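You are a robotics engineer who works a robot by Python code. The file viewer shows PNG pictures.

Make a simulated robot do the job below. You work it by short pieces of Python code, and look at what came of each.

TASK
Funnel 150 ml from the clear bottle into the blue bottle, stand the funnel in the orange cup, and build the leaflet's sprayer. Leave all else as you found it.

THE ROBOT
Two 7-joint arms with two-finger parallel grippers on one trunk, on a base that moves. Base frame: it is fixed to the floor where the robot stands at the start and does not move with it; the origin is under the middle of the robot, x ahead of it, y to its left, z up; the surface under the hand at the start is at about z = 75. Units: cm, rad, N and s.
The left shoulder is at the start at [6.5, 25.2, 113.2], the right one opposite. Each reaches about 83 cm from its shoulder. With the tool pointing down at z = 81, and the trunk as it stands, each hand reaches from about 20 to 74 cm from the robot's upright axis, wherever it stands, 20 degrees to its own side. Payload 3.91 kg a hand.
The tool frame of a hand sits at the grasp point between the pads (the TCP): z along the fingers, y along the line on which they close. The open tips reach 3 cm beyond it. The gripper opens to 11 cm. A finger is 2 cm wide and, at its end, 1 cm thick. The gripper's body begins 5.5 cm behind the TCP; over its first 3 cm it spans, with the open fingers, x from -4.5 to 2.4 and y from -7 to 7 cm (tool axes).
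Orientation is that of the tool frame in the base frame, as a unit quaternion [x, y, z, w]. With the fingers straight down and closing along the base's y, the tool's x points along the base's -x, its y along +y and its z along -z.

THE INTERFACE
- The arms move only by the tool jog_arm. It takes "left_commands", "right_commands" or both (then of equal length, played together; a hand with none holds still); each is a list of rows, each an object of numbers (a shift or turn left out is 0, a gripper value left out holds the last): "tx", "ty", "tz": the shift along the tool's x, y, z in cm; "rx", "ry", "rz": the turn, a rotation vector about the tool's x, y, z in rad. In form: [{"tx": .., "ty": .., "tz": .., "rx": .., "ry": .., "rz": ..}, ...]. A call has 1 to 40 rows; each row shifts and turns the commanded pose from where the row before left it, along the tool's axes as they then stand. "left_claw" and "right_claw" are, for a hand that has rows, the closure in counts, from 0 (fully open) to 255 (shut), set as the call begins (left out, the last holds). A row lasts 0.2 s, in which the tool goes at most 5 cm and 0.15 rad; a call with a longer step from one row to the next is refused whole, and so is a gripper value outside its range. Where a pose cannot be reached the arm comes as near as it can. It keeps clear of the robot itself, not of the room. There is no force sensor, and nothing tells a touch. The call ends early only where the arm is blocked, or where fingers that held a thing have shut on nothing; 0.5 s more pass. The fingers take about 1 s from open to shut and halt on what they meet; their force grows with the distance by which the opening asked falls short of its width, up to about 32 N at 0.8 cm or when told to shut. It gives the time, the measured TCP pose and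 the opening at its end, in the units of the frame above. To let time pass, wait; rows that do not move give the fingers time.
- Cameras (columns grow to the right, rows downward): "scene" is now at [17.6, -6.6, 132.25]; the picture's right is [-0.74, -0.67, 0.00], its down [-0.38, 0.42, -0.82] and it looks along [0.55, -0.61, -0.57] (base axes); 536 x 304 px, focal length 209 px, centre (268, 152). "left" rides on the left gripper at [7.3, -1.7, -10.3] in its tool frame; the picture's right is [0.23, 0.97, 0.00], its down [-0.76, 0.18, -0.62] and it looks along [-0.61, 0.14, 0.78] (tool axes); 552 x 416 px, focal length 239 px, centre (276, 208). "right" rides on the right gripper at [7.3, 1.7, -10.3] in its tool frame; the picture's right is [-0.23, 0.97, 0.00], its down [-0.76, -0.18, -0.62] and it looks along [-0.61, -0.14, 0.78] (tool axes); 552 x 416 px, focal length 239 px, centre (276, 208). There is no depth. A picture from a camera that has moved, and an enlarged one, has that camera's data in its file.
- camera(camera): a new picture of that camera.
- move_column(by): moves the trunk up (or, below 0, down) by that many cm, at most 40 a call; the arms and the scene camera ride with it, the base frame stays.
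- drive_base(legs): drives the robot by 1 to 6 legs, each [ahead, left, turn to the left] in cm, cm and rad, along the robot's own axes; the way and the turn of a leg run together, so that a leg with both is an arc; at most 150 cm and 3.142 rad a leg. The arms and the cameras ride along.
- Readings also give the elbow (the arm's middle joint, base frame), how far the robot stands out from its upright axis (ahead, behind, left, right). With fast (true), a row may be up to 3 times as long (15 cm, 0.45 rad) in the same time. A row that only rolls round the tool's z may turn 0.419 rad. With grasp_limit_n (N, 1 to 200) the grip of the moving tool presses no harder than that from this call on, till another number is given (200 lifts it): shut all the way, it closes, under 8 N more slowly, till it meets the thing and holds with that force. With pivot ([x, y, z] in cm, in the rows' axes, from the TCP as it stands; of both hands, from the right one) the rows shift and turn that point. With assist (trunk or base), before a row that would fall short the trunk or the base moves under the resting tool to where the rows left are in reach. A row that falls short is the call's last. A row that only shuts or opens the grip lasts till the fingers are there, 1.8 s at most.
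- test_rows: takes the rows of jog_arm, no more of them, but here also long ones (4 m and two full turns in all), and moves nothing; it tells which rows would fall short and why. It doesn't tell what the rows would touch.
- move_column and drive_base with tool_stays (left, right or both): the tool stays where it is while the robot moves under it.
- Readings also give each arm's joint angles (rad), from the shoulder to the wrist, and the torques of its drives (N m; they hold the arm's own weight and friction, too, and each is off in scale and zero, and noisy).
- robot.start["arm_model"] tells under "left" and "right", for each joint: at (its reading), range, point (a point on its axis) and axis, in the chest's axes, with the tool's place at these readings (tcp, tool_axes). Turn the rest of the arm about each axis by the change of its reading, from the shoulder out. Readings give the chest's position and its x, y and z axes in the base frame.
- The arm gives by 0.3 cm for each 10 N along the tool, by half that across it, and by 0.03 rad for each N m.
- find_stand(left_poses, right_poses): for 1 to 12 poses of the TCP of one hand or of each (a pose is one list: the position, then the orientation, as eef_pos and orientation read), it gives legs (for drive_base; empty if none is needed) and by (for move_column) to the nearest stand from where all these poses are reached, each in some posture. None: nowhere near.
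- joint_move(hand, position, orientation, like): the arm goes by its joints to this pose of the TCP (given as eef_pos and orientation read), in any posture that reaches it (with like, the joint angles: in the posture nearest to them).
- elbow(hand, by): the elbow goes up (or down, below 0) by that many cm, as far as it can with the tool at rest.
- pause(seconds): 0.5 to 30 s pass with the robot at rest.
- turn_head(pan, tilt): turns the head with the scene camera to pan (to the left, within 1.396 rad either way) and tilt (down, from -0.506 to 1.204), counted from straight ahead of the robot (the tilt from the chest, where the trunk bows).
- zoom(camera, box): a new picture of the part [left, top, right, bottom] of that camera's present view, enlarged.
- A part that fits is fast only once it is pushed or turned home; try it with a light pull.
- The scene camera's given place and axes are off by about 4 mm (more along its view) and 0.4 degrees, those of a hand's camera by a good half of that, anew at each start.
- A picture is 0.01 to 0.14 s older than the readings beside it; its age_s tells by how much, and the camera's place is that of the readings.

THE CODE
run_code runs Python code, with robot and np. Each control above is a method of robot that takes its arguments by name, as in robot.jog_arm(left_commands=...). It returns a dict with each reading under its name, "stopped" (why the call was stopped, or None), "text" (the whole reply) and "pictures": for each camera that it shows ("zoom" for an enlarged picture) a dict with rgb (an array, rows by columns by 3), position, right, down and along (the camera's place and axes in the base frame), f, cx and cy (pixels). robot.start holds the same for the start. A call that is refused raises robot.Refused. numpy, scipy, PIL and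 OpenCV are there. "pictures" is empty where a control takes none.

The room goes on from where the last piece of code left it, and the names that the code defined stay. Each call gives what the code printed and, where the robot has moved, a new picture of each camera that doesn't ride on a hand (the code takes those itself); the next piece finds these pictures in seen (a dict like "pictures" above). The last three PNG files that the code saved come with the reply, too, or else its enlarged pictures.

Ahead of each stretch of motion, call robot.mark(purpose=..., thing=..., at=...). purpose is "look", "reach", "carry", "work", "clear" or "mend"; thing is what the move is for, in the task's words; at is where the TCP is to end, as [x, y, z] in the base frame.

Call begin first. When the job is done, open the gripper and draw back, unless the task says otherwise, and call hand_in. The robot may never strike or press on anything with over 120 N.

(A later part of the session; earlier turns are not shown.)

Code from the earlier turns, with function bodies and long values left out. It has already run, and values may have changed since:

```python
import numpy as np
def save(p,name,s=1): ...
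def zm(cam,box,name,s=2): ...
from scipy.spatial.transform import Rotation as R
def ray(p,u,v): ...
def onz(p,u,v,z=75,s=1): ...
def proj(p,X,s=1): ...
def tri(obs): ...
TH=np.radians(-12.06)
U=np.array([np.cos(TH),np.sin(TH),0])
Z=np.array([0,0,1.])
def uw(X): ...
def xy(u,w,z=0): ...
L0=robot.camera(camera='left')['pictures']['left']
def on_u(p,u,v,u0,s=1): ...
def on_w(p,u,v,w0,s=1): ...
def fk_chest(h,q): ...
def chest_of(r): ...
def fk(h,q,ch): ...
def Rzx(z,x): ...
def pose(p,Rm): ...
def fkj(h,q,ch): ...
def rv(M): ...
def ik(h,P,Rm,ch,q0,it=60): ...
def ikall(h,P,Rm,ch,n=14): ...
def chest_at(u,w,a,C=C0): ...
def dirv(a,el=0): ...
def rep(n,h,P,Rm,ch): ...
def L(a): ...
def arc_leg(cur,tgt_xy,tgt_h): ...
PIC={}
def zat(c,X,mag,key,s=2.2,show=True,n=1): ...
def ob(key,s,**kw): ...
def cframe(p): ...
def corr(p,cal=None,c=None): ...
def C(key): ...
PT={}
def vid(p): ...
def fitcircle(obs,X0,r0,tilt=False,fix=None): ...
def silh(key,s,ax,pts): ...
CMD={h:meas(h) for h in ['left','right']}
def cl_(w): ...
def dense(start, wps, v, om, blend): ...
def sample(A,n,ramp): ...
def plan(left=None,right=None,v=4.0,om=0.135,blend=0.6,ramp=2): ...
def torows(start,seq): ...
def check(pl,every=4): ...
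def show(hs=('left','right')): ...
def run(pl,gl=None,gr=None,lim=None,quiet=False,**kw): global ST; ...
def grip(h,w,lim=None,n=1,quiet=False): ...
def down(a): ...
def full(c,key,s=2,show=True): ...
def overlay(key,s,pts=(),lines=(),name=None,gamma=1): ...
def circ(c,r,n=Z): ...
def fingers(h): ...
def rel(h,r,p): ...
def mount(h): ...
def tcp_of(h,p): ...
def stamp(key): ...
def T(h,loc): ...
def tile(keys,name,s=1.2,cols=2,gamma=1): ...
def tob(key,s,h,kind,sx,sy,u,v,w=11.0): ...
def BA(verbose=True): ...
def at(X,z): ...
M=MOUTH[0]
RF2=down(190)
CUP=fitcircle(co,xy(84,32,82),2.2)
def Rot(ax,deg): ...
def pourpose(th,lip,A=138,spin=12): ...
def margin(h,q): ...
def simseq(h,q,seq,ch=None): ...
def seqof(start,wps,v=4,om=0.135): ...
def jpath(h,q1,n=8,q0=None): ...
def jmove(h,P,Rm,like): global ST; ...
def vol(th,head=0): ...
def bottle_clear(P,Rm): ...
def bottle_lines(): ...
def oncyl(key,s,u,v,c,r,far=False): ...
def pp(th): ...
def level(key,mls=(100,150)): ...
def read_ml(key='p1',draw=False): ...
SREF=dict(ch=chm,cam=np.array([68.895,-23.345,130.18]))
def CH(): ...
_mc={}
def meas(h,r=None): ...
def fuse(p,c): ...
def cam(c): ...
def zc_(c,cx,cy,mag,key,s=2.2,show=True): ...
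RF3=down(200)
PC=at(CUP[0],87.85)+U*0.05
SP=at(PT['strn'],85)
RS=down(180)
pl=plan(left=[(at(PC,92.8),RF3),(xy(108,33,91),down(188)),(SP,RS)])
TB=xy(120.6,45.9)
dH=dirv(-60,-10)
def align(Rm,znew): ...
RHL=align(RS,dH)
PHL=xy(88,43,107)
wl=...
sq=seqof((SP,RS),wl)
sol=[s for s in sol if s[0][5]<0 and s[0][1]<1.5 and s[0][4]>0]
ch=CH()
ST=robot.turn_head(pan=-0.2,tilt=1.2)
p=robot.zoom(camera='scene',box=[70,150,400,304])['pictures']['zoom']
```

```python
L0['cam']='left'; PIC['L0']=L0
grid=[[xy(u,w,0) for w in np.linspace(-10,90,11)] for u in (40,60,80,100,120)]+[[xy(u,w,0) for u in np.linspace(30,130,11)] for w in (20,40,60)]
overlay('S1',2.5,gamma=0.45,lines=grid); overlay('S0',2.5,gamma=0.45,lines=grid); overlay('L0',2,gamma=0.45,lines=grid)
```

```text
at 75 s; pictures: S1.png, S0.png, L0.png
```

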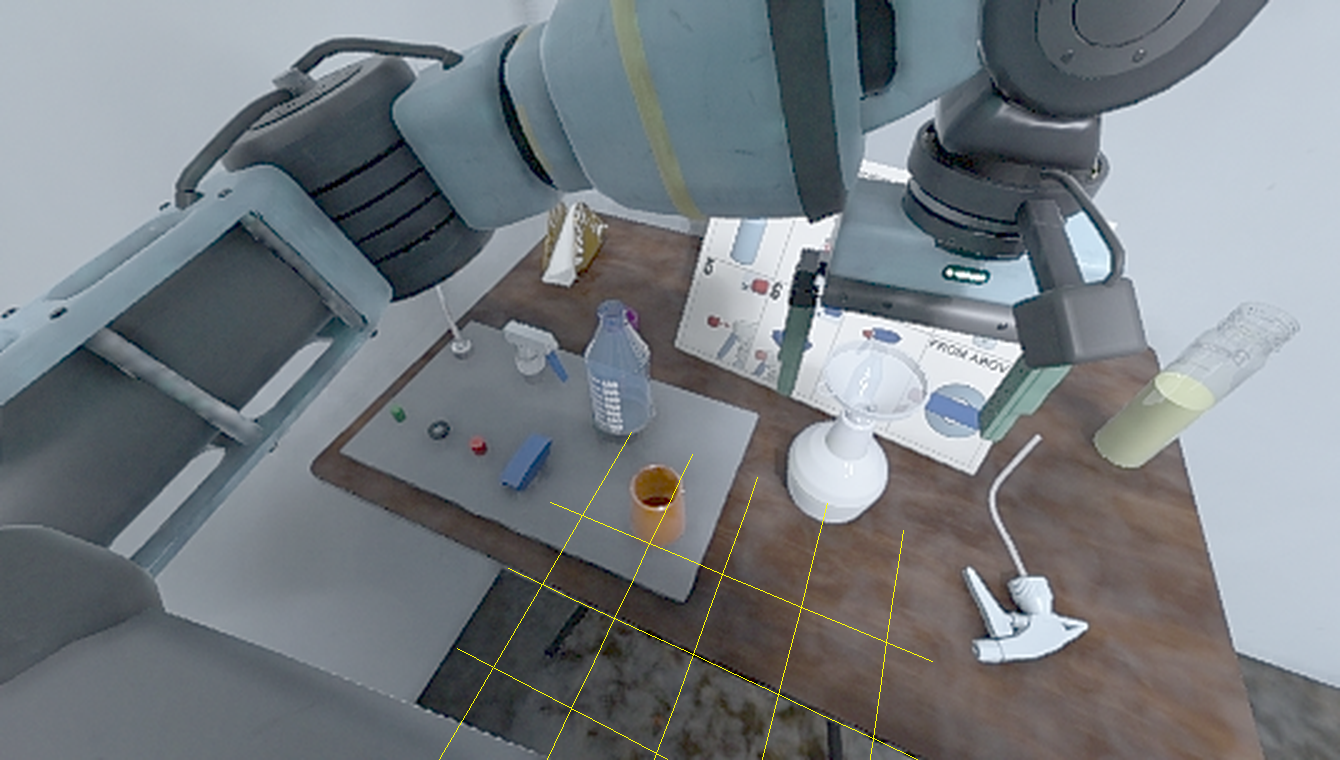

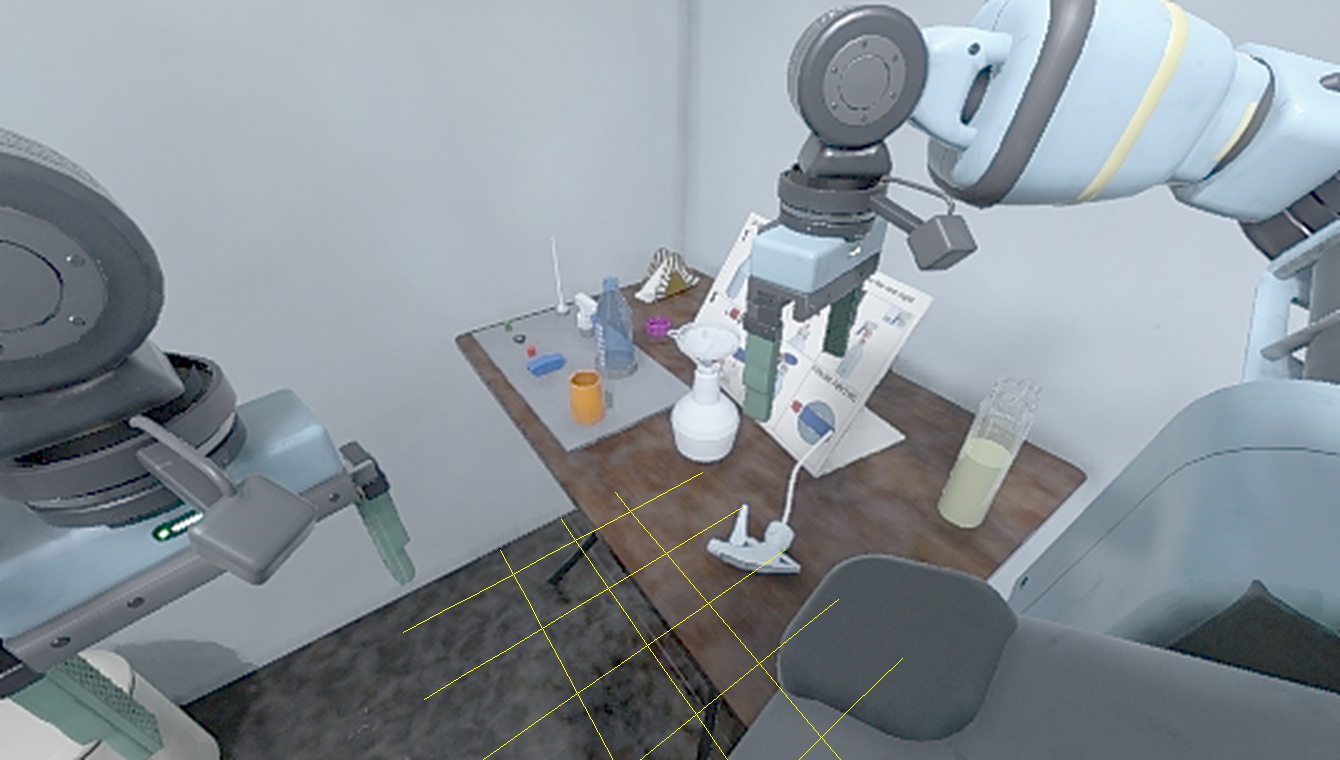

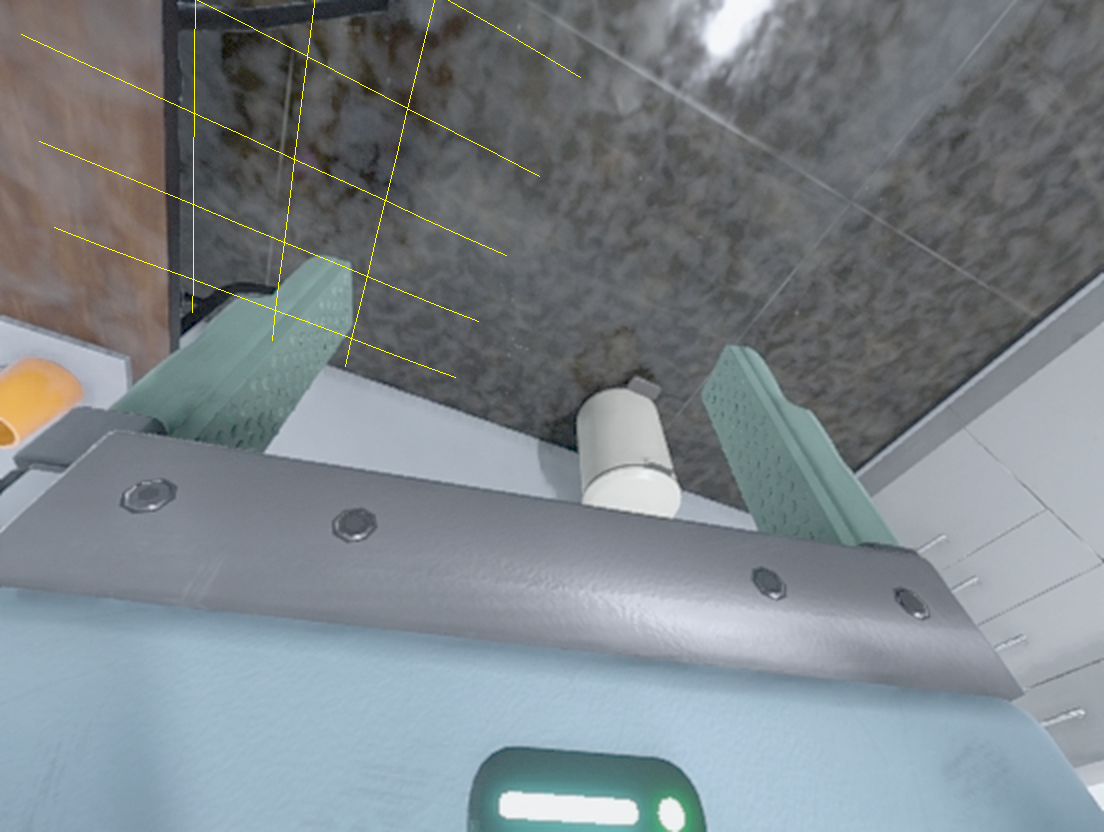

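```python
def CH(): return SREF['ch']
ch=CH()
def rot_to(a,b):
    a=np.array(a,float);b=np.array(b,float); return Rot(np.cross(a,b),np.degrees(np.arccos(np.clip(a@b,-1,1))))
def via(X,Rm,loc): return (np.array(X,float)-Rm@np.array(loc,float),Rm)
S_=PT['strn']
for pitch,az in [(60,10),(55,10),(50,15)]:
    RS=Rzx(dirv(az,-pitch),-Z); loc=[0.2,0,2.2]
    dH=dirv(-55,-15); RHL=Rzx(dirv(-20,-15),dH-dirv(-20,-15)); RHL=rot_to(RHL@(RS.T@-Z),dH)@RHL
    H0=via(at(S_,83),RS,loc)
    wl=[via(at(S_,77.2),RS,loc),via(at(S_,88),RS,loc),via(at(TB,96),RS,loc),via(at(TB,93),RS,loc),via(at(TB,100),RS,loc),via(xy(92,44,107),RHL,loc),via(xy(92,44,107)-dH*5,RHL,loc),via(xy(108,36,96),RS,loc),via(xy(114,33,77),RS,loc),via(xy(108,36,94),RS,loc),via(at(M,98),RS,loc),via(at(M,95),RS,loc)]
    sq=seqof(H0,wl); print(pitch,az)
    for q3 in (0.3,0.0,-0.3,-0.6):
        q,pts=ik('left',*H0,ch,[0.7-0.3*q3,0.7-0.8*q3,q3,1.9,0.6,-1.5,0.3])
        if q is None: continue
        o,ok=simseq('left',q,sq,ch); E=np.array([uw(x[1][3]) for x in o]); print(q,uw(pts[3]).round(),ok,len(o),'el u',E[:,0].max().round(1),'el zmin',E[E[:,2].argmin()].round(),np.min([margin('left',x[0]) for x in o],0))
```

```text
60 10
[ 0.53  0.65  0.29  1.97  0.67 -1.6   0.08] [115.  -5.  87.] True 49 el u 116.9 el zmin [94. 13. 86.] [1.62 0.32 1.96 0.21 2.08 0.01 1.87]
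[ 0.48  0.81  0.2   1.97  0.77 -1.48  0.22] [118.  -6.  91.] True 49 el u 120.0 el zmin [100.  11.  86.] [1.59 0.51 1.96 0.21 1.97 0.01 1.7 ]
[ 0.42  1.06  0.05  1.97  0.9  -1.27  0.41] [123.  -8.  97.] True 49 el u 123.8 el zmin [107.   9.  87.] [1.55 0.76 1.89 0.21 1.83 0.06 1.5 ]
[ 0.55  1.39 -0.32  1.97  1.01 -0.98  0.64] [126.  -7. 107.] True 49 el u 126.6 el zmin [111.   8.  89.] [1.54 0.91 1.83 0.21 1.75 0.1  1.38]
55 10
[ 0.47  0.62  0.33  2.01  0.65 -1.5   0.06] [114.  -6.  87.] True 49 el u 116.7 el zmin [93. 12. 85.] [1.56 0.32 2.06 0.17 2.16 0.01 1.83]
[ 0.4   0.79  0.25  2.01  0.74 -1.38  0.21] [118.  -8.  90.] True 49 el u 120.0 el zmin [100.  10.  85.] [1.52 0.53 2.   0.17 2.02 0.04 1.64]
[ 0.32  1.07  0.11  2.01  0.85 -1.16  0.44] [123.  -9.  97.] True 49 el u 124.3 el zmin [108.   9.  87.] [1.46 0.79 1.87 0.17 1.87 0.12 1.4 ]
[ 0.45  1.47 -0.31  2.01  0.91 -0.83  0.76] [127.  -8. 109.] True 49 el u 126.9 el zmin [110.   8.  88.] [1.58 0.88 1.83 0.17 1.82 0.14 1.32]
50 15
[ 0.42  0.56  0.35  2.07  0.55 -1.42  0.13] [112.  -7.  85.] True 48 el u 115.7 el zmin [111.  -8.  85.] [1.51 0.3  2.04 0.12 2.27 0.02 1.82]
[ 0.35  0.75  0.26  2.07  0.63 -1.31  0.31] [117.  -9.  89.] True 48 el u 119.5 el zmin [99. 10. 85.] [1.47 0.51 1.98 0.12 2.13 0.05 1.61]
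[ 0.26  1.05  0.12  2.07  0.7  -1.1   0.59] [122. -10.  97.] True 48 el u 124.2 el zmin [108.   8.  87.] [1.41 0.78 1.85 0.12 1.98 0.11 1.34]
[ 0.37  1.48 -0.29  2.07  0.69 -0.8   1.02] [127.  -8. 109.] True 48 el u 127.0 el zmin [110.   8.  88.] [1.52 0.85 1.82 0.12 1.95 0.13 1.27]
at 75 s; pictures: none, as the robot has not moved
```

```python
B2=(72.5,-7,42); chB=chest_at(*B2)
def rep2(h,q,start,wps,ch):
    print(h,'start',q)
    for nm,wp in wps:
        o,ok=simseq(h,q,seqof(start,[wp]),ch)
        if not ok: print('  ',nm,'FAIL',len(o),o[-1][0] if o else ''); return
        q=o[-1][0]; start=wp[:2]; print('  ',nm,q,'el',uw(o[-1][1][3]).round(),'wr',uw(o[-1][1][5]).round(),'elu',max(uw(x[1][3])[0] for x in o).round(),'m',min(margin(h,x[0]).min() for x in o).round(2))
    return q
RS=Rzx(dirv(18,-55),-Z); loc=[0.2,0,2.2]
dH=dirv(-55,-5); RHL=Rzx(dirv(-22,-10),dH-dirv(-22,-10)); RHL=rot_to(RHL@(RS.T@-Z),dH)@RHL; PH=xy(108,38,107)
H0=via(at(S_,83),RS,loc)
q,pts=ik('left',*H0,chB,[0.9,0.15,-0.3,1.6,0.5,-1.4,0.3])
RHold=Rzx(dirv(-15,-20),-Z)
rep2('left',q,H0,[('pick',via(at(S_,77.2),RS,loc)),('up',via(xy(120.5,36,88),RS,loc)),('tube',via(at(TB,96),RS,loc)),('lift',via(at(TB,100),RS,loc)),('hand',via(PH,RHL,loc)),('back',via(PH-dH*5,RHL,loc)),('prehold',via(at(M,90),RHold,[0,0,12])),('hold',via(at(M,84),RHold,[0,0,1])),('prehold',via(at(M,90),RHold,[0,0,10])),('noz',(xy(108.2,32.9,85),down(180))),('noz',(xy(108.2,32.9,79.5),down(180))),('screw',via(at(M,100),Rzx(dirv(-5),-Z),[0,0,10])),('screw',via(at(M,100),Rzx(dirv(-5),-Z),[0,0,7])),('shr',(xy(101,33,80),down(180))),('shr',via(at(M,104),Rzx(dirv(-5,-70),-Z),[0,0,2]))],chB)
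BOSS=PH+dH*16.6; RHR=Rzx(-dH,-Z); W0=via(BOSS,RHR,[0,0,10])
q,pts=ik('right',*W0,chB,[1.5,1.0,-1.4,1.6,0,-1.0,1.5])
rep2('right',q,W0,[('boss',via(BOSS,RHR,[0,0,2.5])),('over',(at(M,117),down(290))),('in',(at(M,98),down(290))),('up',(xy(108,36,102),down(250))),('gask',(xy(114,33,80),down(230))),('up',(xy(108,36,100),down(230))),('place',(at(M,98),down(230))),('head',(xy(108.3,46,97),down(270))),('head',(xy(108.3,46,85.5),down(270))),('head',(xy(108.3,46,104),down(270))),('on',(at(M,101),down(270)))],chB)
```

```text
left start [ 1.07  0.16 -0.51  1.66  0.36 -1.5   0.17]
   pick [ 1.    0.16 -0.53  1.58  0.32 -1.34  0.15] el [111.  -8.  86.] wr [117.  21.  95.] elu 112.0 m 0.55
   up [ 1.21  0.09 -0.51  1.59  0.36 -1.57  0.18] el [113.  -2.  90.] wr [117.  25. 105.] elu 113.0 m 0.44
   tube [ 1.56 -0.12 -0.51  1.1   0.36 -1.5   0.16] el [112.   7. 100.] wr [117.  34. 113.] elu 113.0 m 0.28
   lift [ 1.64 -0.13 -0.49  1.09  0.38 -1.56  0.16] el [112.   8. 103.] wr [117.  34. 117.] elu 112.0 m 0.27
   hand [ 1.05 -0.39 -0.01  1.88  0.71 -1.5   1.01] el [99.  4. 89.] wr [115.  18. 111.] elu 112.0 m 0.01
   back [ 1.09 -0.31  0.09  1.9   0.8  -1.58  1.01] el [102.   3.  89.] wr [119.  16. 111.] elu 102.0 m 0.03
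   prehold [ 0.78 -0.01 -0.64  2.07  0.46 -1.1  -0.18] el [102.  -9.  82.] wr [102.  16. 101.] elu 102.0 m 0.1
   hold [ 0.85 -0.15 -0.72  1.52  0.47 -0.71 -0.32] el [100.  -4.  84.] wr [99. 26. 91.] elu 102.0 m 0.25
   prehold [ 0.79 -0.04 -0.66  2.    0.45 -1.06 -0.19] el [102.  -8.  82.] wr [101.  18. 100.] elu 102.0 m 0.27
   noz [ 1.36 -0.06 -0.78  1.32  0.6  -1.98  0.13] el [110.   4.  94.] wr [108.  33. 104.] elu 110.0 m 0.02
   noz [ 1.3  -0.06 -0.82  1.25  0.56 -1.86  0.1 ] el [110.   3.  92.] wr [108.  33.  99.] elu 110.0 m 0.05
   screw [ 0.8   0.04 -0.84  2.11  0.02 -0.73  0.25] el [103.  -9.  82.] wr [ 97.  15. 100.] elu 110.0 m 0.16
   screw [ 0.85 -0.02 -0.84  2.    0.02 -0.7   0.25] el [103.  -7.  83.] wr [ 96.  18. 100.] elu 103.0 m 0.38
   shr [ 1.22 -0.17 -0.84  1.32  0.47 -1.93  0.2 ] el [105.   4.  91.] wr [101.  33.  99.] elu 106.0 m 0.08
   shr [ 1.79 -0.39 -0.81  1.14  0.75 -1.85  0.32] el [104.  13. 108.] wr [ 95.  37. 124.] elu 105.0 m 0.02
right start [ 1.18  0.99 -0.58  1.44 -0.42  1.24  1.69]
   boss [ 1.23  0.9  -0.64  1.56 -0.5   1.06  1.76] el [51. 44. 99.] wr [ 77.  60. 104.] elu 51.0 m 0.81
   over [ 2.36  0.54 -1.34  1.45 -1.33  1.98  2.94] el [ 66.  46. 123.] wr [ 94.  44. 136.] elu 66.0 m 0.03
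   in [ 2.05  0.66 -1.47  1.7  -1.55  1.67  3.  ] el [ 64.  48. 114.] wr [ 94.  44. 117.] elu 66.0 m 0.0
   up FAIL 3 [ 2.79  0.13 -2.56  1.57 -0.61  0.97  2.96]
at 75 s; pictures: none, as the robot has not moved
```

```python
dH=dirv(-55,36); zL=dirv(-18,18); RHL=Rzx(zL,dH-zL); RHL=rot_to(RHL@(RS.T@-Z),dH)@RHL; PH=xy(110,40,100)
q,pts=ik('left',*H0,chB,[1.15,0.4,-0.9,1.66,0.55,-1.35,0.4]); qH0=q
rep2('left',q,H0,[('pick',via(at(S_,77.2),RS,loc)),('up',via(xy(120.5,36,88),RS,loc)),('tube',via(at(TB,96),RS,loc)),('lift',via(at(TB,100),RS,loc)),('hand',via(PH,RHL,loc)),('back',via(PH-dH*5,RHL,loc)),('prehold',via(at(M,90),RHold,[0,0,12])),('hold',via(at(M,84),RHold,[0,0,1])),('prehold',via(at(M,90),RHold,[0,0,10])),('noz',(xy(108.2,32.9,85),down(180))),('noz',(xy(108.2,32.9,79.5),down(180))),('screw',via(at(M,100),Rzx(dirv(-5),-Z),[0,0,10])),('screw',via(at(M,100),Rzx(dirv(-5),-Z),[0,0,7])),('shr',(xy(101,33,80),down(180))),('shr',via(at(M,104),Rzx(dirv(-5,-70),-Z),[0,0,2]))],chB)
BOSS=PH+dH*16.6; RHR=Rzx(-dH,-Z); W0=via(BOSS,RHR,[0,0,9])
chA=CH(); Rba=chA[1]@chB[1].T; W0A=(chA[0]+Rba@(W0[0]-chB[0]),Rba@W0[1]); print('ride pose',uw(W0A[0]),uw(W0A[1][:,2]),'->',uw(W0[0]))
q=rep2('right',np.array(ST['right_joint angles']),CMD['right'],[('mid',(xy(46,48,107),Rzx(dirv(35,-55),-Z))),('ride',W0A)],chA)
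rep2('right',q,W0,[('boss',via(BOSS,RHR,[0,0,2.5])),('over',(at(M,117),down(290))),('in',(at(M,98),down(290))),('up',(xy(108,36,102),down(270))),('gask',(xy(114,33,80),down(270))),('up',(xy(108,36,100),down(270))),('place',(at(M,98),down(270))),('head',(xy(108.3,46,97),down(270))),('head',(xy(108.3,46,85.5),down(270))),('head',(xy(108.3,46,104),down(350))),('on',(at(M,101),down(70)))],chB)
```

```text
left start [ 1.25  0.37 -0.83  1.66  0.57 -1.37  0.43]
   pick [ 1.18  0.36 -0.86  1.58  0.51 -1.23  0.41] el [117.  -9.  90.] wr [117.  21.  95.] elu 118.0 m 0.67
   up [ 1.37  0.29 -0.82  1.59  0.6  -1.44  0.42] el [119.  -4.  94.] wr [117.  25. 105.] elu 119.0 m 0.56
   tube [ 1.67  0.02 -0.81  1.1   0.63 -1.41  0.32] el [116.   5. 103.] wr [117.  34. 113.] elu 119.0 m 0.42
   lift [ 1.74  0.01 -0.79  1.09  0.66 -1.47  0.32] el [116.   6. 105.] wr [117.  34. 117.] elu 116.0 m 0.41
   hand [ 0.85 -0.31  0.01  1.55  1.45 -1.01  0.84] el [98. -2. 85.] wr [117.  21.  93.] elu 116.0 m 0.09
   back [ 0.85 -0.25  0.07  1.5   1.54 -1.08  0.77] el [99. -3. 84.] wr [120.  19.  90.] elu 99.0 m 0.11
   prehold [ 0.78  0.   -0.65  2.07  0.46 -1.1  -0.16] el [102.  -9.  82.] wr [102.  16. 101.] elu 102.0 m 0.16
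   hold [ 0.86 -0.15 -0.73  1.52  0.47 -0.71 -0.31] el [100.  -4.  84.] wr [99. 26. 91.] elu 102.0 m 0.26
   prehold [ 0.8  -0.03 -0.66  2.    0.45 -1.06 -0.18] el [102.  -8.  83.] wr [101.  18. 100.] elu 102.0 m 0.27
   noz [ 1.36 -0.06 -0.79  1.32  0.61 -1.98  0.14] el [110.   4.  94.] wr [108.  33. 104.] elu 111.0 m 0.03
   noz [ 1.3  -0.05 -0.83  1.25  0.57 -1.86  0.11] el [110.   3.  92.] wr [108.  33.  99.] elu 110.0 m 0.06
   screw [ 0.8   0.04 -0.84  2.11  0.02 -0.73  0.26] el [103.  -9.  82.] wr [ 97.  15. 100.] elu 110.0 m 0.17
   screw [ 0.85 -0.02 -0.84  2.    0.02 -0.7   0.26] el [103.  -7.  83.] wr [ 96.  18. 100.] elu 103.0 m 0.38
   shr [ 1.23 -0.16 -0.84  1.32  0.48 -1.92  0.2 ] el [106.   4.  91.] wr [101.  33.  99.] elu 106.0 m 0.08
   shr [ 1.77 -0.4  -0.78  1.14  0.71 -1.87  0.31] el [104.  13. 107.] wr [ 95.  37. 124.] elu 105.0 m 0.0
ride pose [ 50.17  49.49 115.  ] [ 0.81  0.01 -0.59] -> [ 93.03  51.88 115.05]
right start [ 1.14  1.19 -0.88  2.16 -0.04 -0.88  1.36]
   mid [ 1.81  1.04 -0.98  1.93  1.39 -1.4   0.33] el [ 18.  21. 110.] wr [ 40.  39. 123.] elu 18.0 m 0.34
   ride [ 1.83  0.81 -0.79  1.4   2.03 -1.53 -0.79] el [ 24.  25. 110.] wr [ 35.  49. 126.] elu 24.0 m 0.48
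right start [ 1.83  0.81 -0.79  1.4   2.03 -1.53 -0.79]
   boss [ 1.77  0.75 -0.83  1.47  1.97 -1.41 -0.75] el [ 59.  48. 108.] wr [ 85.  58. 122.] elu 59.0 m 0.51
   over [ 2.36  0.54 -1.34  1.45  1.81 -1.98 -0.2 ] el [ 66.  46. 123.] wr [ 94.  44. 136.] elu 66.0 m 0.03
   in [ 2.05  0.66 -1.47  1.7   1.59 -1.67 -0.14] el [ 64.  48. 114.] wr [ 94.  44. 117.] elu 66.0 m 0.06
   up [ 2.13  0.18 -1.46  1.28  1.62 -1.71  0.27] el [ 78.  41. 116.] wr [108.  36. 121.] elu 78.0 m 0.29
   gask [ 1.81 -0.09 -1.64  0.87  1.42 -1.38  0.14] el [ 84.  34. 105.] wr [114.  33.  99.] elu 84.0 m 0.31
   up [ 2.1   0.19 -1.48  1.3   1.6  -1.68  0.28] el [ 78.  41. 115.] wr [108.  36. 119.] elu 83.0 m 0.32
   place [ 2.06  0.66 -1.48  1.7   1.59 -1.67  0.21] el [ 64.  48. 114.] wr [ 94.  44. 117.] elu 76.0 m 0.32
   head [ 2.06  0.19 -1.51  0.98  1.55 -1.64 -0.05] el [ 78.  42. 114.] wr [108.  46. 116.] elu 78.0 m 0.34
   head [ 1.89  0.17 -1.57  0.93  1.47 -1.46 -0.07] el [ 78.  41. 108.] wr [108.  46. 104.] elu 78.0 m 0.4
   head [ 2.17  0.16 -1.48  0.92  1.6  -1.74 -1.47] el [ 78.  41. 118.] wr [108.  46. 123.] elu 78.0 m 0.27
   on [ 2.1   0.65 -1.44  1.68  1.63 -1.73 -2.59] el [ 64.  48. 115.] wr [ 94.  44. 120.] elu 78.0 m 0.27
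at 75 s; pictures: none, as the robot has not moved
```

```python
robot.mark(purpose='clear',thing='funnel',at=L(xy(98,29,95)))
pl=plan(left=[(at(PC,93.2),RF3,2.5),(xy(98,29,95),down(198))],right=[(xy(45,49,108),Rzx(dirv(40,-42),-Z)),W0A],om=0.145); check(pl,4)
run(pl)
robot.mark(purpose='reach',thing='strainer',at=L(via(at(S_,77.2),RS,loc)[0]))
hd0=np.arctan2(chA[1][1,0],chA[1][0,0]); ax0=chA[0][:2]-4.62*np.array([np.cos(hd0),np.sin(hd0)])
leg=arc_leg([ax0[0],ax0[1],hd0],xy(B2[0],B2[1]),TH-np.pi/2+np.radians(B2[2])); print(leg)
r=robot.drive_base(legs=[leg],tool_stays='left'); print(r['text'],'STOP',r['stopped']); ST=r
ST=robot.turn_head(pan=-0.25,tilt=0.78)
print(uw(list(ST['robot x, y, heading'][:2])+[0]),np.degrees(ST['robot x, y, heading'][2]-TH+np.pi/2))
```

```text
left 14 rows
   3 tcp [84.3 32.8 91.4] wr [ 84.  33. 110.] el [113.  21. 112.] [ 1.99  0.59 -1.6   1.96  1.51 -1.54  1.62]
   7 tcp [88.9 31.6 93.8] wr [ 89.  32. 113.] el [116.  18. 113.] [ 2.03  0.73 -1.57  2.05  1.56 -1.57  1.54]
   11 tcp [96.2 29.5 94.8] wr [ 96.  30. 114.] el [121.  12. 113.] [ 2.05  0.97 -1.56  2.13  1.58 -1.58  1.38]
   13 tcp [98. 29. 95.] wr [ 98.  29. 114.] el [122.  10. 113.] [ 2.05  1.02 -1.56  2.15  1.59 -1.59  1.33]
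right 14 rows
   3 tcp [ 42.7  49.9 103.7] wr [ 36.  34. 113.] el [ 14.  13. 109.] [ 1.51  1.27 -0.99  2.13  0.82 -0.8   0.71]
   7 tcp [ 46.1  49.1 109.4] wr [ 35.  40. 122.] el [ 16.  18. 111.] [ 1.78  1.14 -0.98  1.87  1.63 -1.09 -0.06]
   11 tcp [ 49.3  49.4 113.9] wr [ 34.  47. 125.] el [ 21.  23. 111.] [ 1.85  0.92 -0.9   1.51  2.03 -1.38 -0.69]
   13 tcp [ 50.2  49.5 115. ] wr [ 35.  49. 126.] el [ 23.  25. 111.] [ 1.88  0.85 -0.89  1.4   2.09 -1.48 -0.81]
every row is in reach
NOTE ["left joints allow a turn about the tool's z of: [4.189, -1.571]", "right joints allow a turn about the tool's z of: [4.014, -2.269]"]
t 78.1 chest [ 68.38  -5.64 114.18]
left tcp [97.93 29.02 94.96] err [-0.07  0.02 -0.04] rot [ 0.14 -0.02 -0.05] grip 10.99 el [122.  10. 113.] q [ 2.05  1.02 -1.55  2.14  1.59 -1.59  1.33] tq [13.06, -0.84, 8.21, -0.12, -0.14, -0.39, 0.0]
right tcp [ 50.26  49.46 114.8 ] err [ 0.1  -0.03 -0.19] rot [ 0.12  0.08 -0.11] grip 9.99 el [ 23.  25. 111.] q [ 1.86  0.84 -0.85  1.41  2.07 -1.5  -0.8 ] tq [18.37, 1.53, 7.63, 1.47, 0.62, 0.47, 0.06]
[4.970265917507399, 2.9282769586657698, 0.6239394986013078]
time_s: 83.7
left_eef_pos: [89.14, -49.05, 95.01]
left_orientation: [0.672, 0.741, 0.001, 0.003]
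left_grip_width: 10.99
left_joint angles: [2.056, 0.094, -1.559, 1.635, 1.576, -1.587, 1.127]
left_joint torques: [16.11, -0.55, 9.2, 0.13, -0.12, -0.22, -0.01]
left_elbow: [113.66, -30.58, 113.65]
right_eef_pos: [79.63, -70.2, 114.92]
right_orientation: [-0.172, 0.874, 0.089, 0.446]
right_grip_width: 9.99
right_joint angles: [1.862, 0.836, -0.85, 1.405, 2.068, -1.497, -0.799]
right_joint torques: [17.47, 2.23, 7.6, 1.63, 0.7, 0.54, 0.1]
right_elbow: [45.13, -58.45, 110.95]
trunk travel left (down, up): [-39.6, 11.9]
robot x, y, heading: [72.26, -8.25, -1.06]
stands out: [64.1, 29.2, 32.0, 56.1]
chest position: [74.53, -12.4, 114.14]
chest axes: [[0.4357, -0.7751, -0.4575], [0.8717, 0.4901, -0.0002], [0.2244, -0.3987, 0.8892]]
head pan, tilt: [-0.199, 1.199] STOP None
[72.39 -7.03  0.  ] 41.32647371613273
at 85 s; pictures: scene
```

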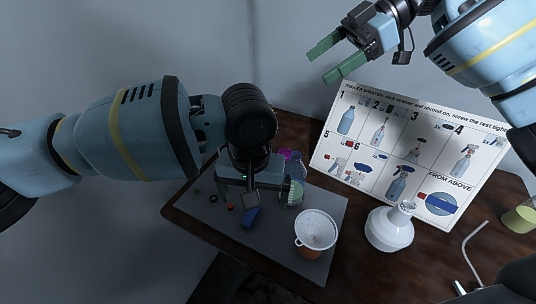

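```python
def scpos(): return np.array(robot.camera(camera='scene')['pictures']['scene']['position'])
CHS={}
def CH():
    t=ST['time_s']
    if t not in CHS: CHS[t]=(scpos(),)+chest_of(ST)
    return (CHS[t][0]+np.mean([v[1]-v[0] for v in CHS.values()],0), R.from_matrix([v[2] for v in CHS.values()]).mean().as_matrix())
CHS[r['time_s']]=(scpos(),)+chest_of(r)
for h in CMD: CMD[h]=meas(h); print(h,_mc[(h,ST['time_s'])][2])
show()
full('left','L15'); zat('left',xy(104,33,77),3.2,'l15a',n=3); full('right','R15')
```

```text
left [array([97.4 , 29.4 , 95.06]), array([97.4 , 29.33, 95.01]), array([97.49, 29.4 , 95.  ])]
right [array([ 92.48,  51.95, 114.8 ]), array([ 92.5 ,  52.01, 114.93]), array([ 92.38,  52.13, 114.95])]
left tcp [97.43 29.38 95.02] err [0. 0. 0.] rot [0. 0. 0.] grip 10.99 el [118.   6. 114.] q [ 2.06  0.09 -1.56  1.64  1.58 -1.59  1.13] tq [16.55, -0.92, 9.03, -0.12, -0.2, -0.31, 0.01]
right tcp [ 92.44  52.04 114.9 ] err [0. 0. 0.] rot [0. 0. 0.] grip 9.99 el [ 56.  48. 111.] q [ 1.86  0.84 -0.85  1.41  2.07 -1.5  -0.8 ] tq [17.66, 2.0, 7.58, 1.74, 0.7, 0.54, 0.1]
at 85 s; pictures: L15.png, l15a.png, R15.png
```

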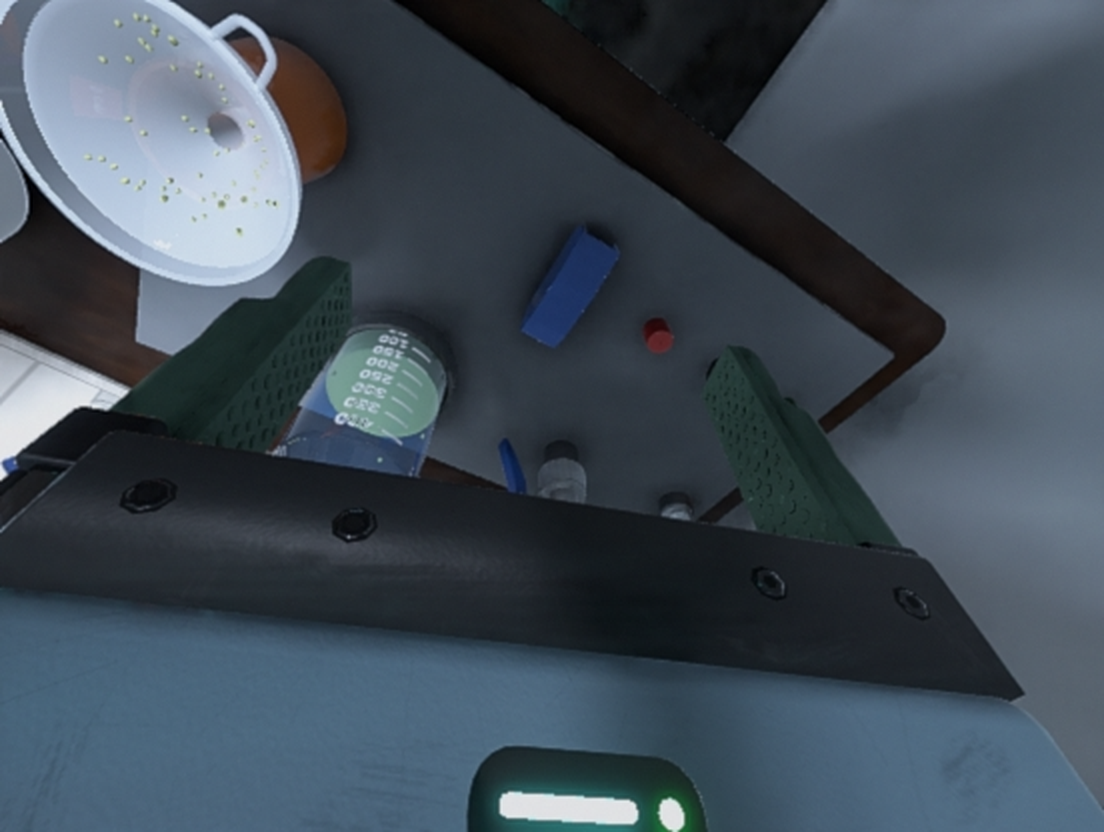

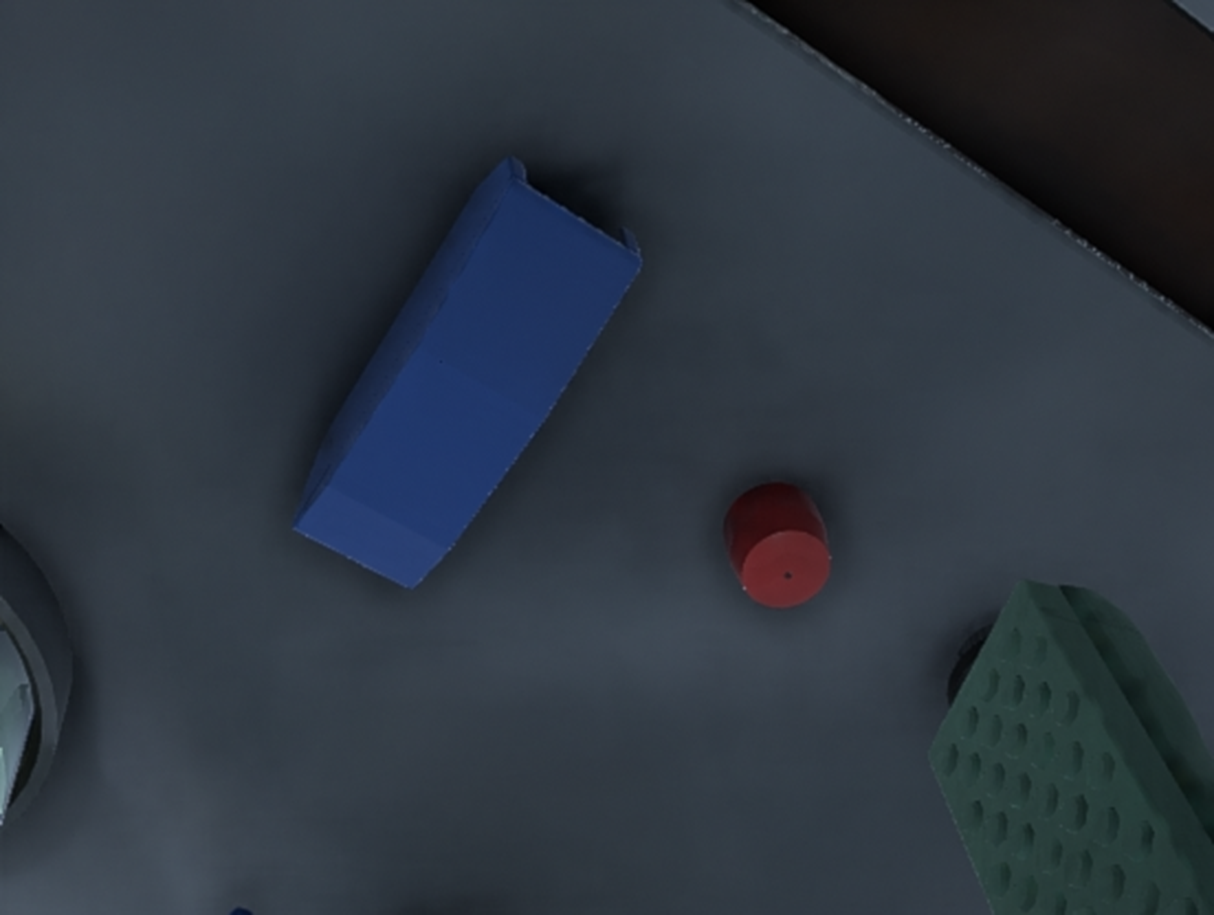

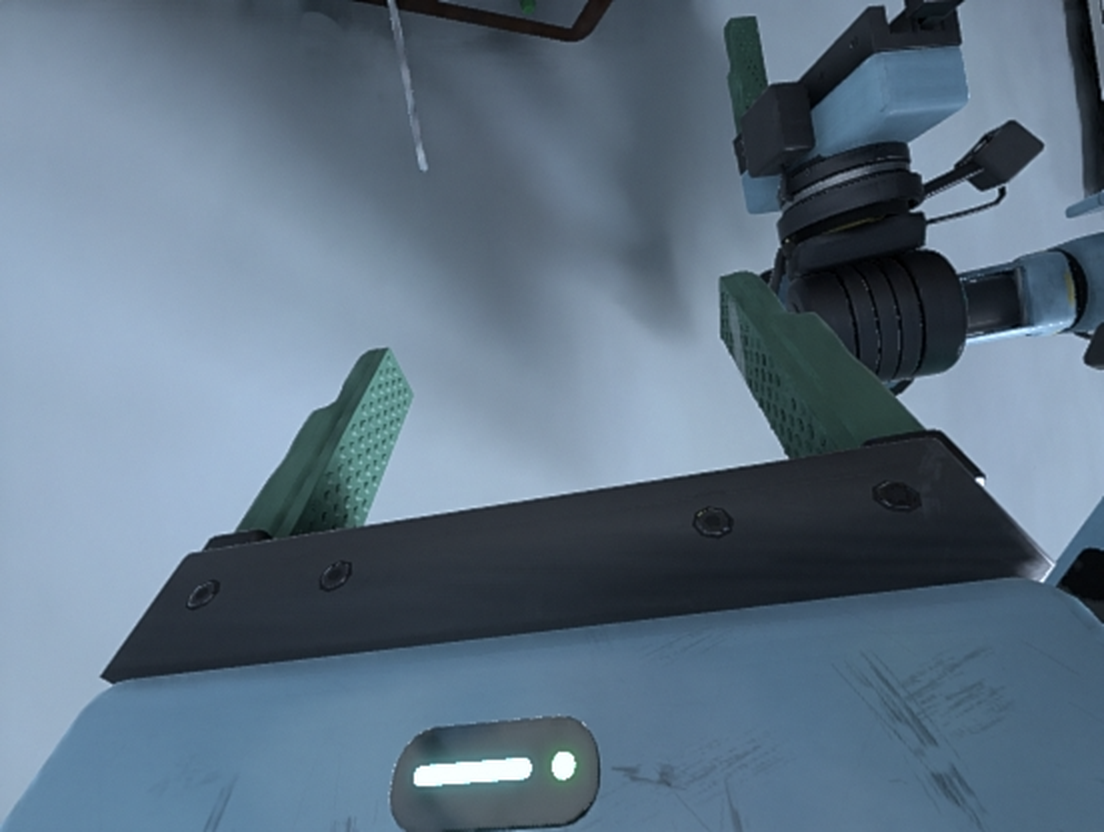

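```python
ob('l15a',2.2,noz=(788,576),shFL=(642,261),shFR=(515,178),shBL=(412,588),shBR=(293,528),shmL=(453,549))
tob('l15a',2.2,'left','c',1,1,1021,579); tob('l15a',2.2,'left','c',-1,1,928,755)
zat('right',at(TB,92),6,'r15a',n=3)
H0=via(at(S_,82.5),RS,loc); ch=CH()
qH0,pts=ik('left',*H0,ch,[1.2,0.33,-0.78,1.66,0.55,-1.38,0.4]); print(qH0)
q0=np.array(ST['left_joint angles']); jpath('left',qH0,6)
mu=max(uw(fkj('left',q0+(qH0-q0)*t,ch)[2][3])[0] for t in np.linspace(0,1,11)); print(mu)
if mu<122:
    jmove('left',*H0,qH0)
    zat('left',at(S_,77.5),3.5,'l16a',n=3); zat('scene',xy(112,33,77),6,'s16a',2.5,n=3)
```

```text
[ 1.2   0.36 -0.77  1.67  0.53 -1.38  0.4 ]
  tcp [97. 29. 95.] cam [ 95.  22. 105.] wr [ 97.  29. 114.] el [118.   6. 114.] z [ 0.  0. -1.]
  tcp [98. 32. 94.] cam [ 97.  23. 103.] wr [100.  29. 113.] el [119.   5. 109.] z [-0.1  0.1 -1. ]
  tcp [101.  34.  93.] cam [100.  24. 101.] wr [103.  29. 111.] el [119.   3. 105.] z [-0.1  0.3 -1. ]
  tcp [104.  35.  92.] cam [103.  25.  99.] wr [106.  28. 109.] el [119.   1. 101.] z [-0.1  0.4 -0.9]
  tcp [109.  35.  90.] cam [107.  24.  96.] wr [110.  26. 107.] el [119.  -2.  97.] z [-0.1  0.5 -0.9]
  tcp [114.  34.  87.] cam [112.  23.  92.] wr [113.  24. 103.] el [119.  -5.  94.] z [ 0.   0.5 -0.8]
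  tcp [120.  32.  84.] cam [117.  21.  89.] wr [117.  21. 100.] el [118.  -8.  91.] z [ 0.2  0.5 -0.8]
119.39742276615489
[] None 87.5
left tcp [120.25  31.91  84.46] err [0.   0.09 0.04] rot [ 0.1  -0.11 -0.  ] grip 10.99 el [118.  -8.  91.] q [ 1.2   0.35 -0.76  1.67  0.53 -1.39  0.39] tq [16.03, -1.29, 6.35, 6.11, -0.5, 0.13, 0.03]
at 88 s; pictures: scene, r15a.png, l16a.png, s16a.png
```

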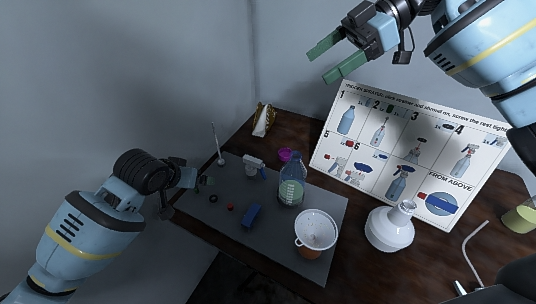

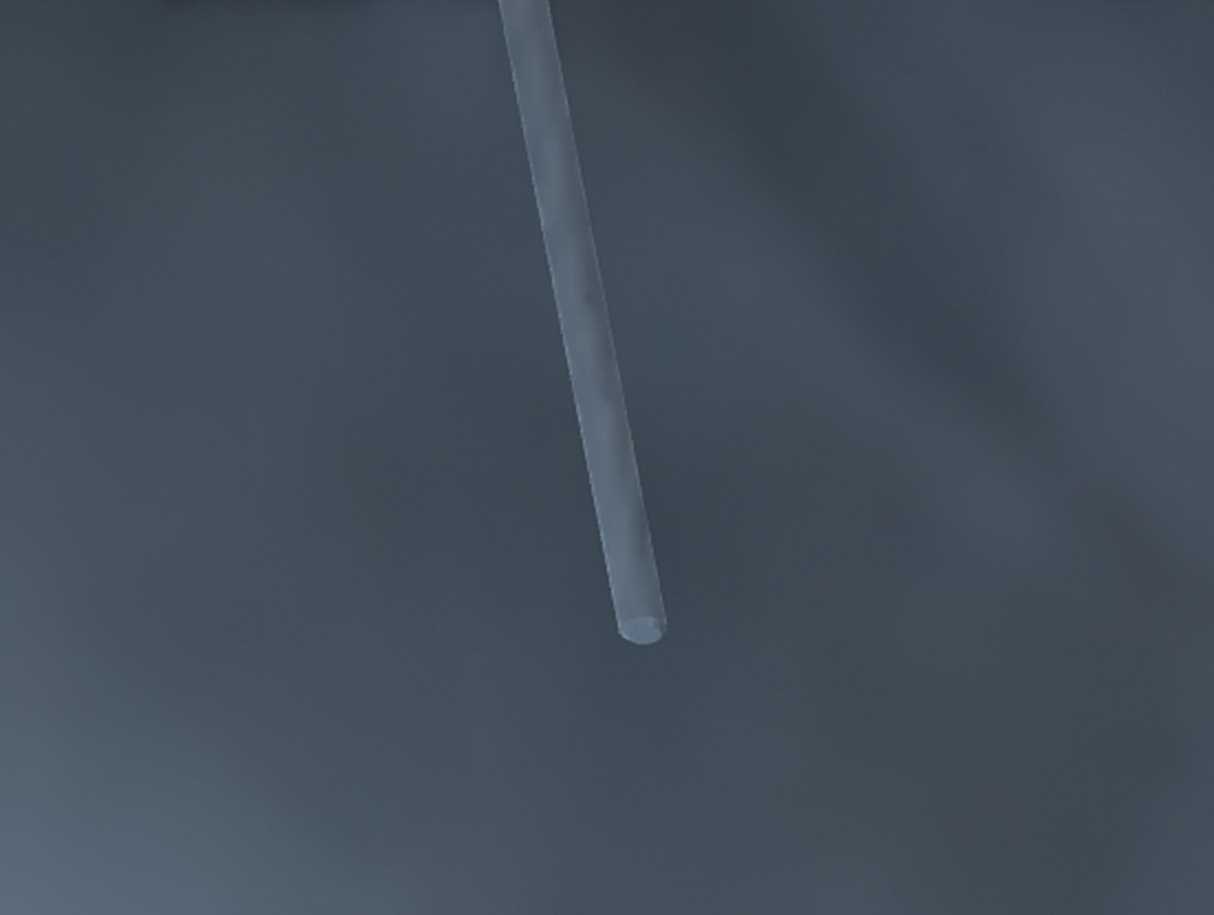

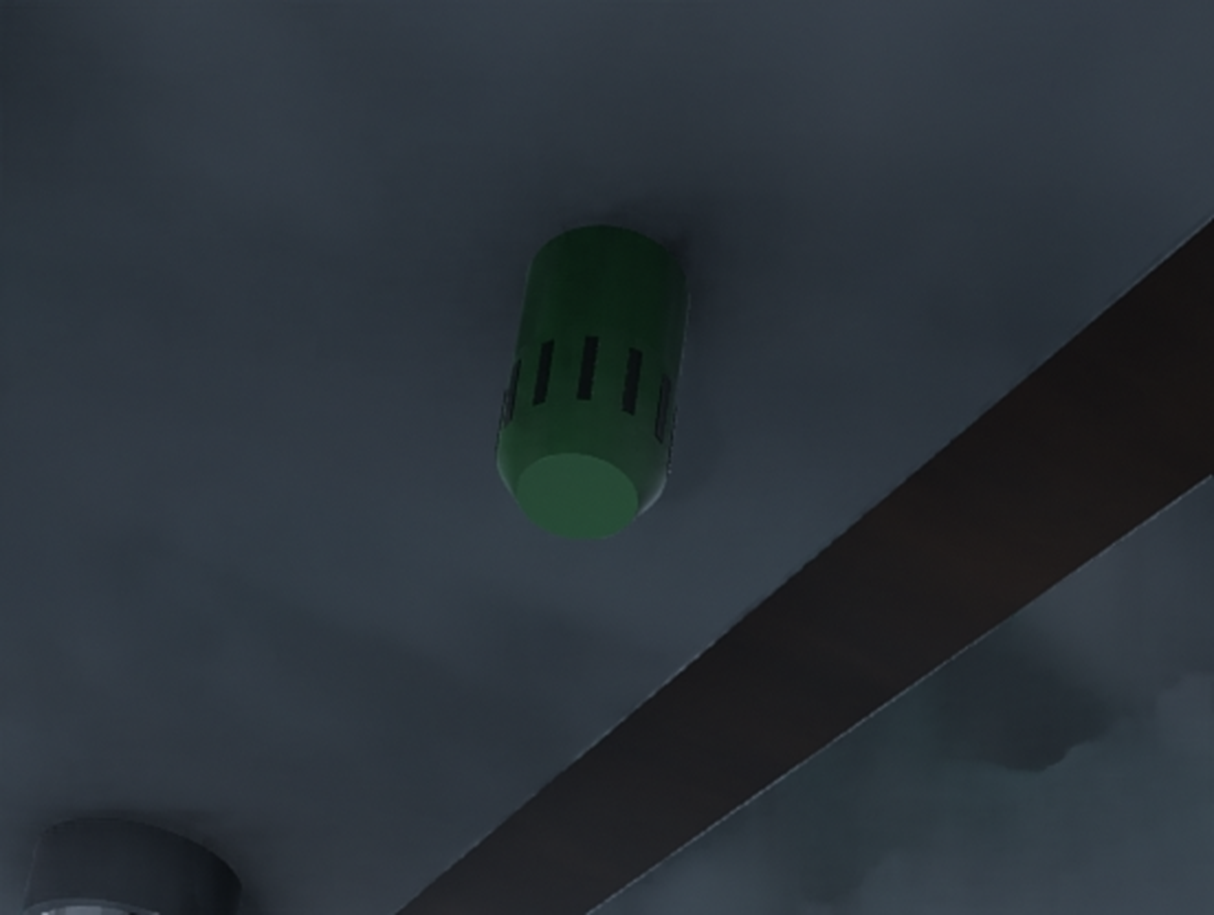

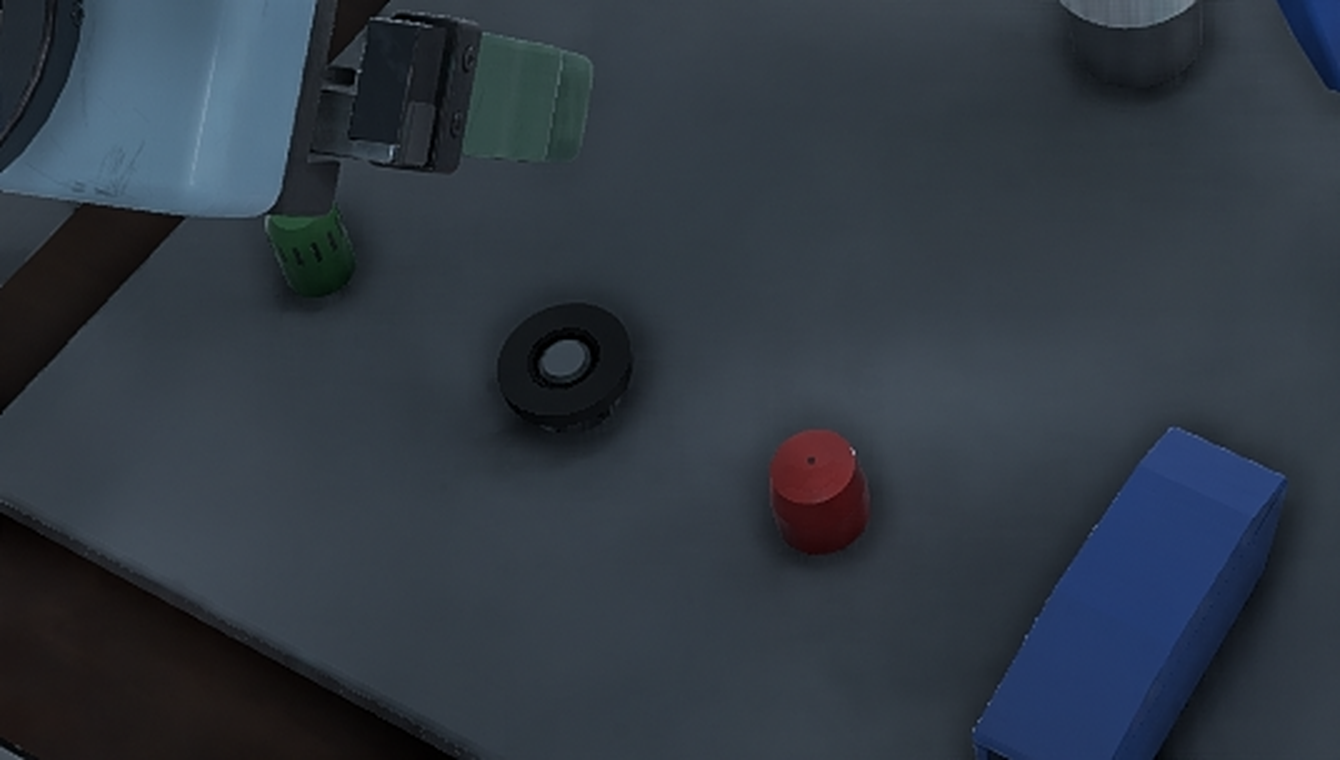

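```python
ob('l16a',2.2,strn=(577,496)); ob('r15a',2.2,tubetip=(643,633)); ob('s16a',2.5,noz=(811,461),peg=(563,357),shFL=(975,739),shBL=(1173,428),shBR=(1286,476),shmL=(1141,465),shmR=(1252,515))
zat('scene',xy(113,46,85),4.4,'s16b',2.5,n=3); zat('left',xy(114,45,81),2.4,'l16b',n=3); zat('left',xy(111,33,77),3.0,'l16c',n=3)
```

```text
at 88 s; pictures: s16b.png, l16b.png, l16c.png
```

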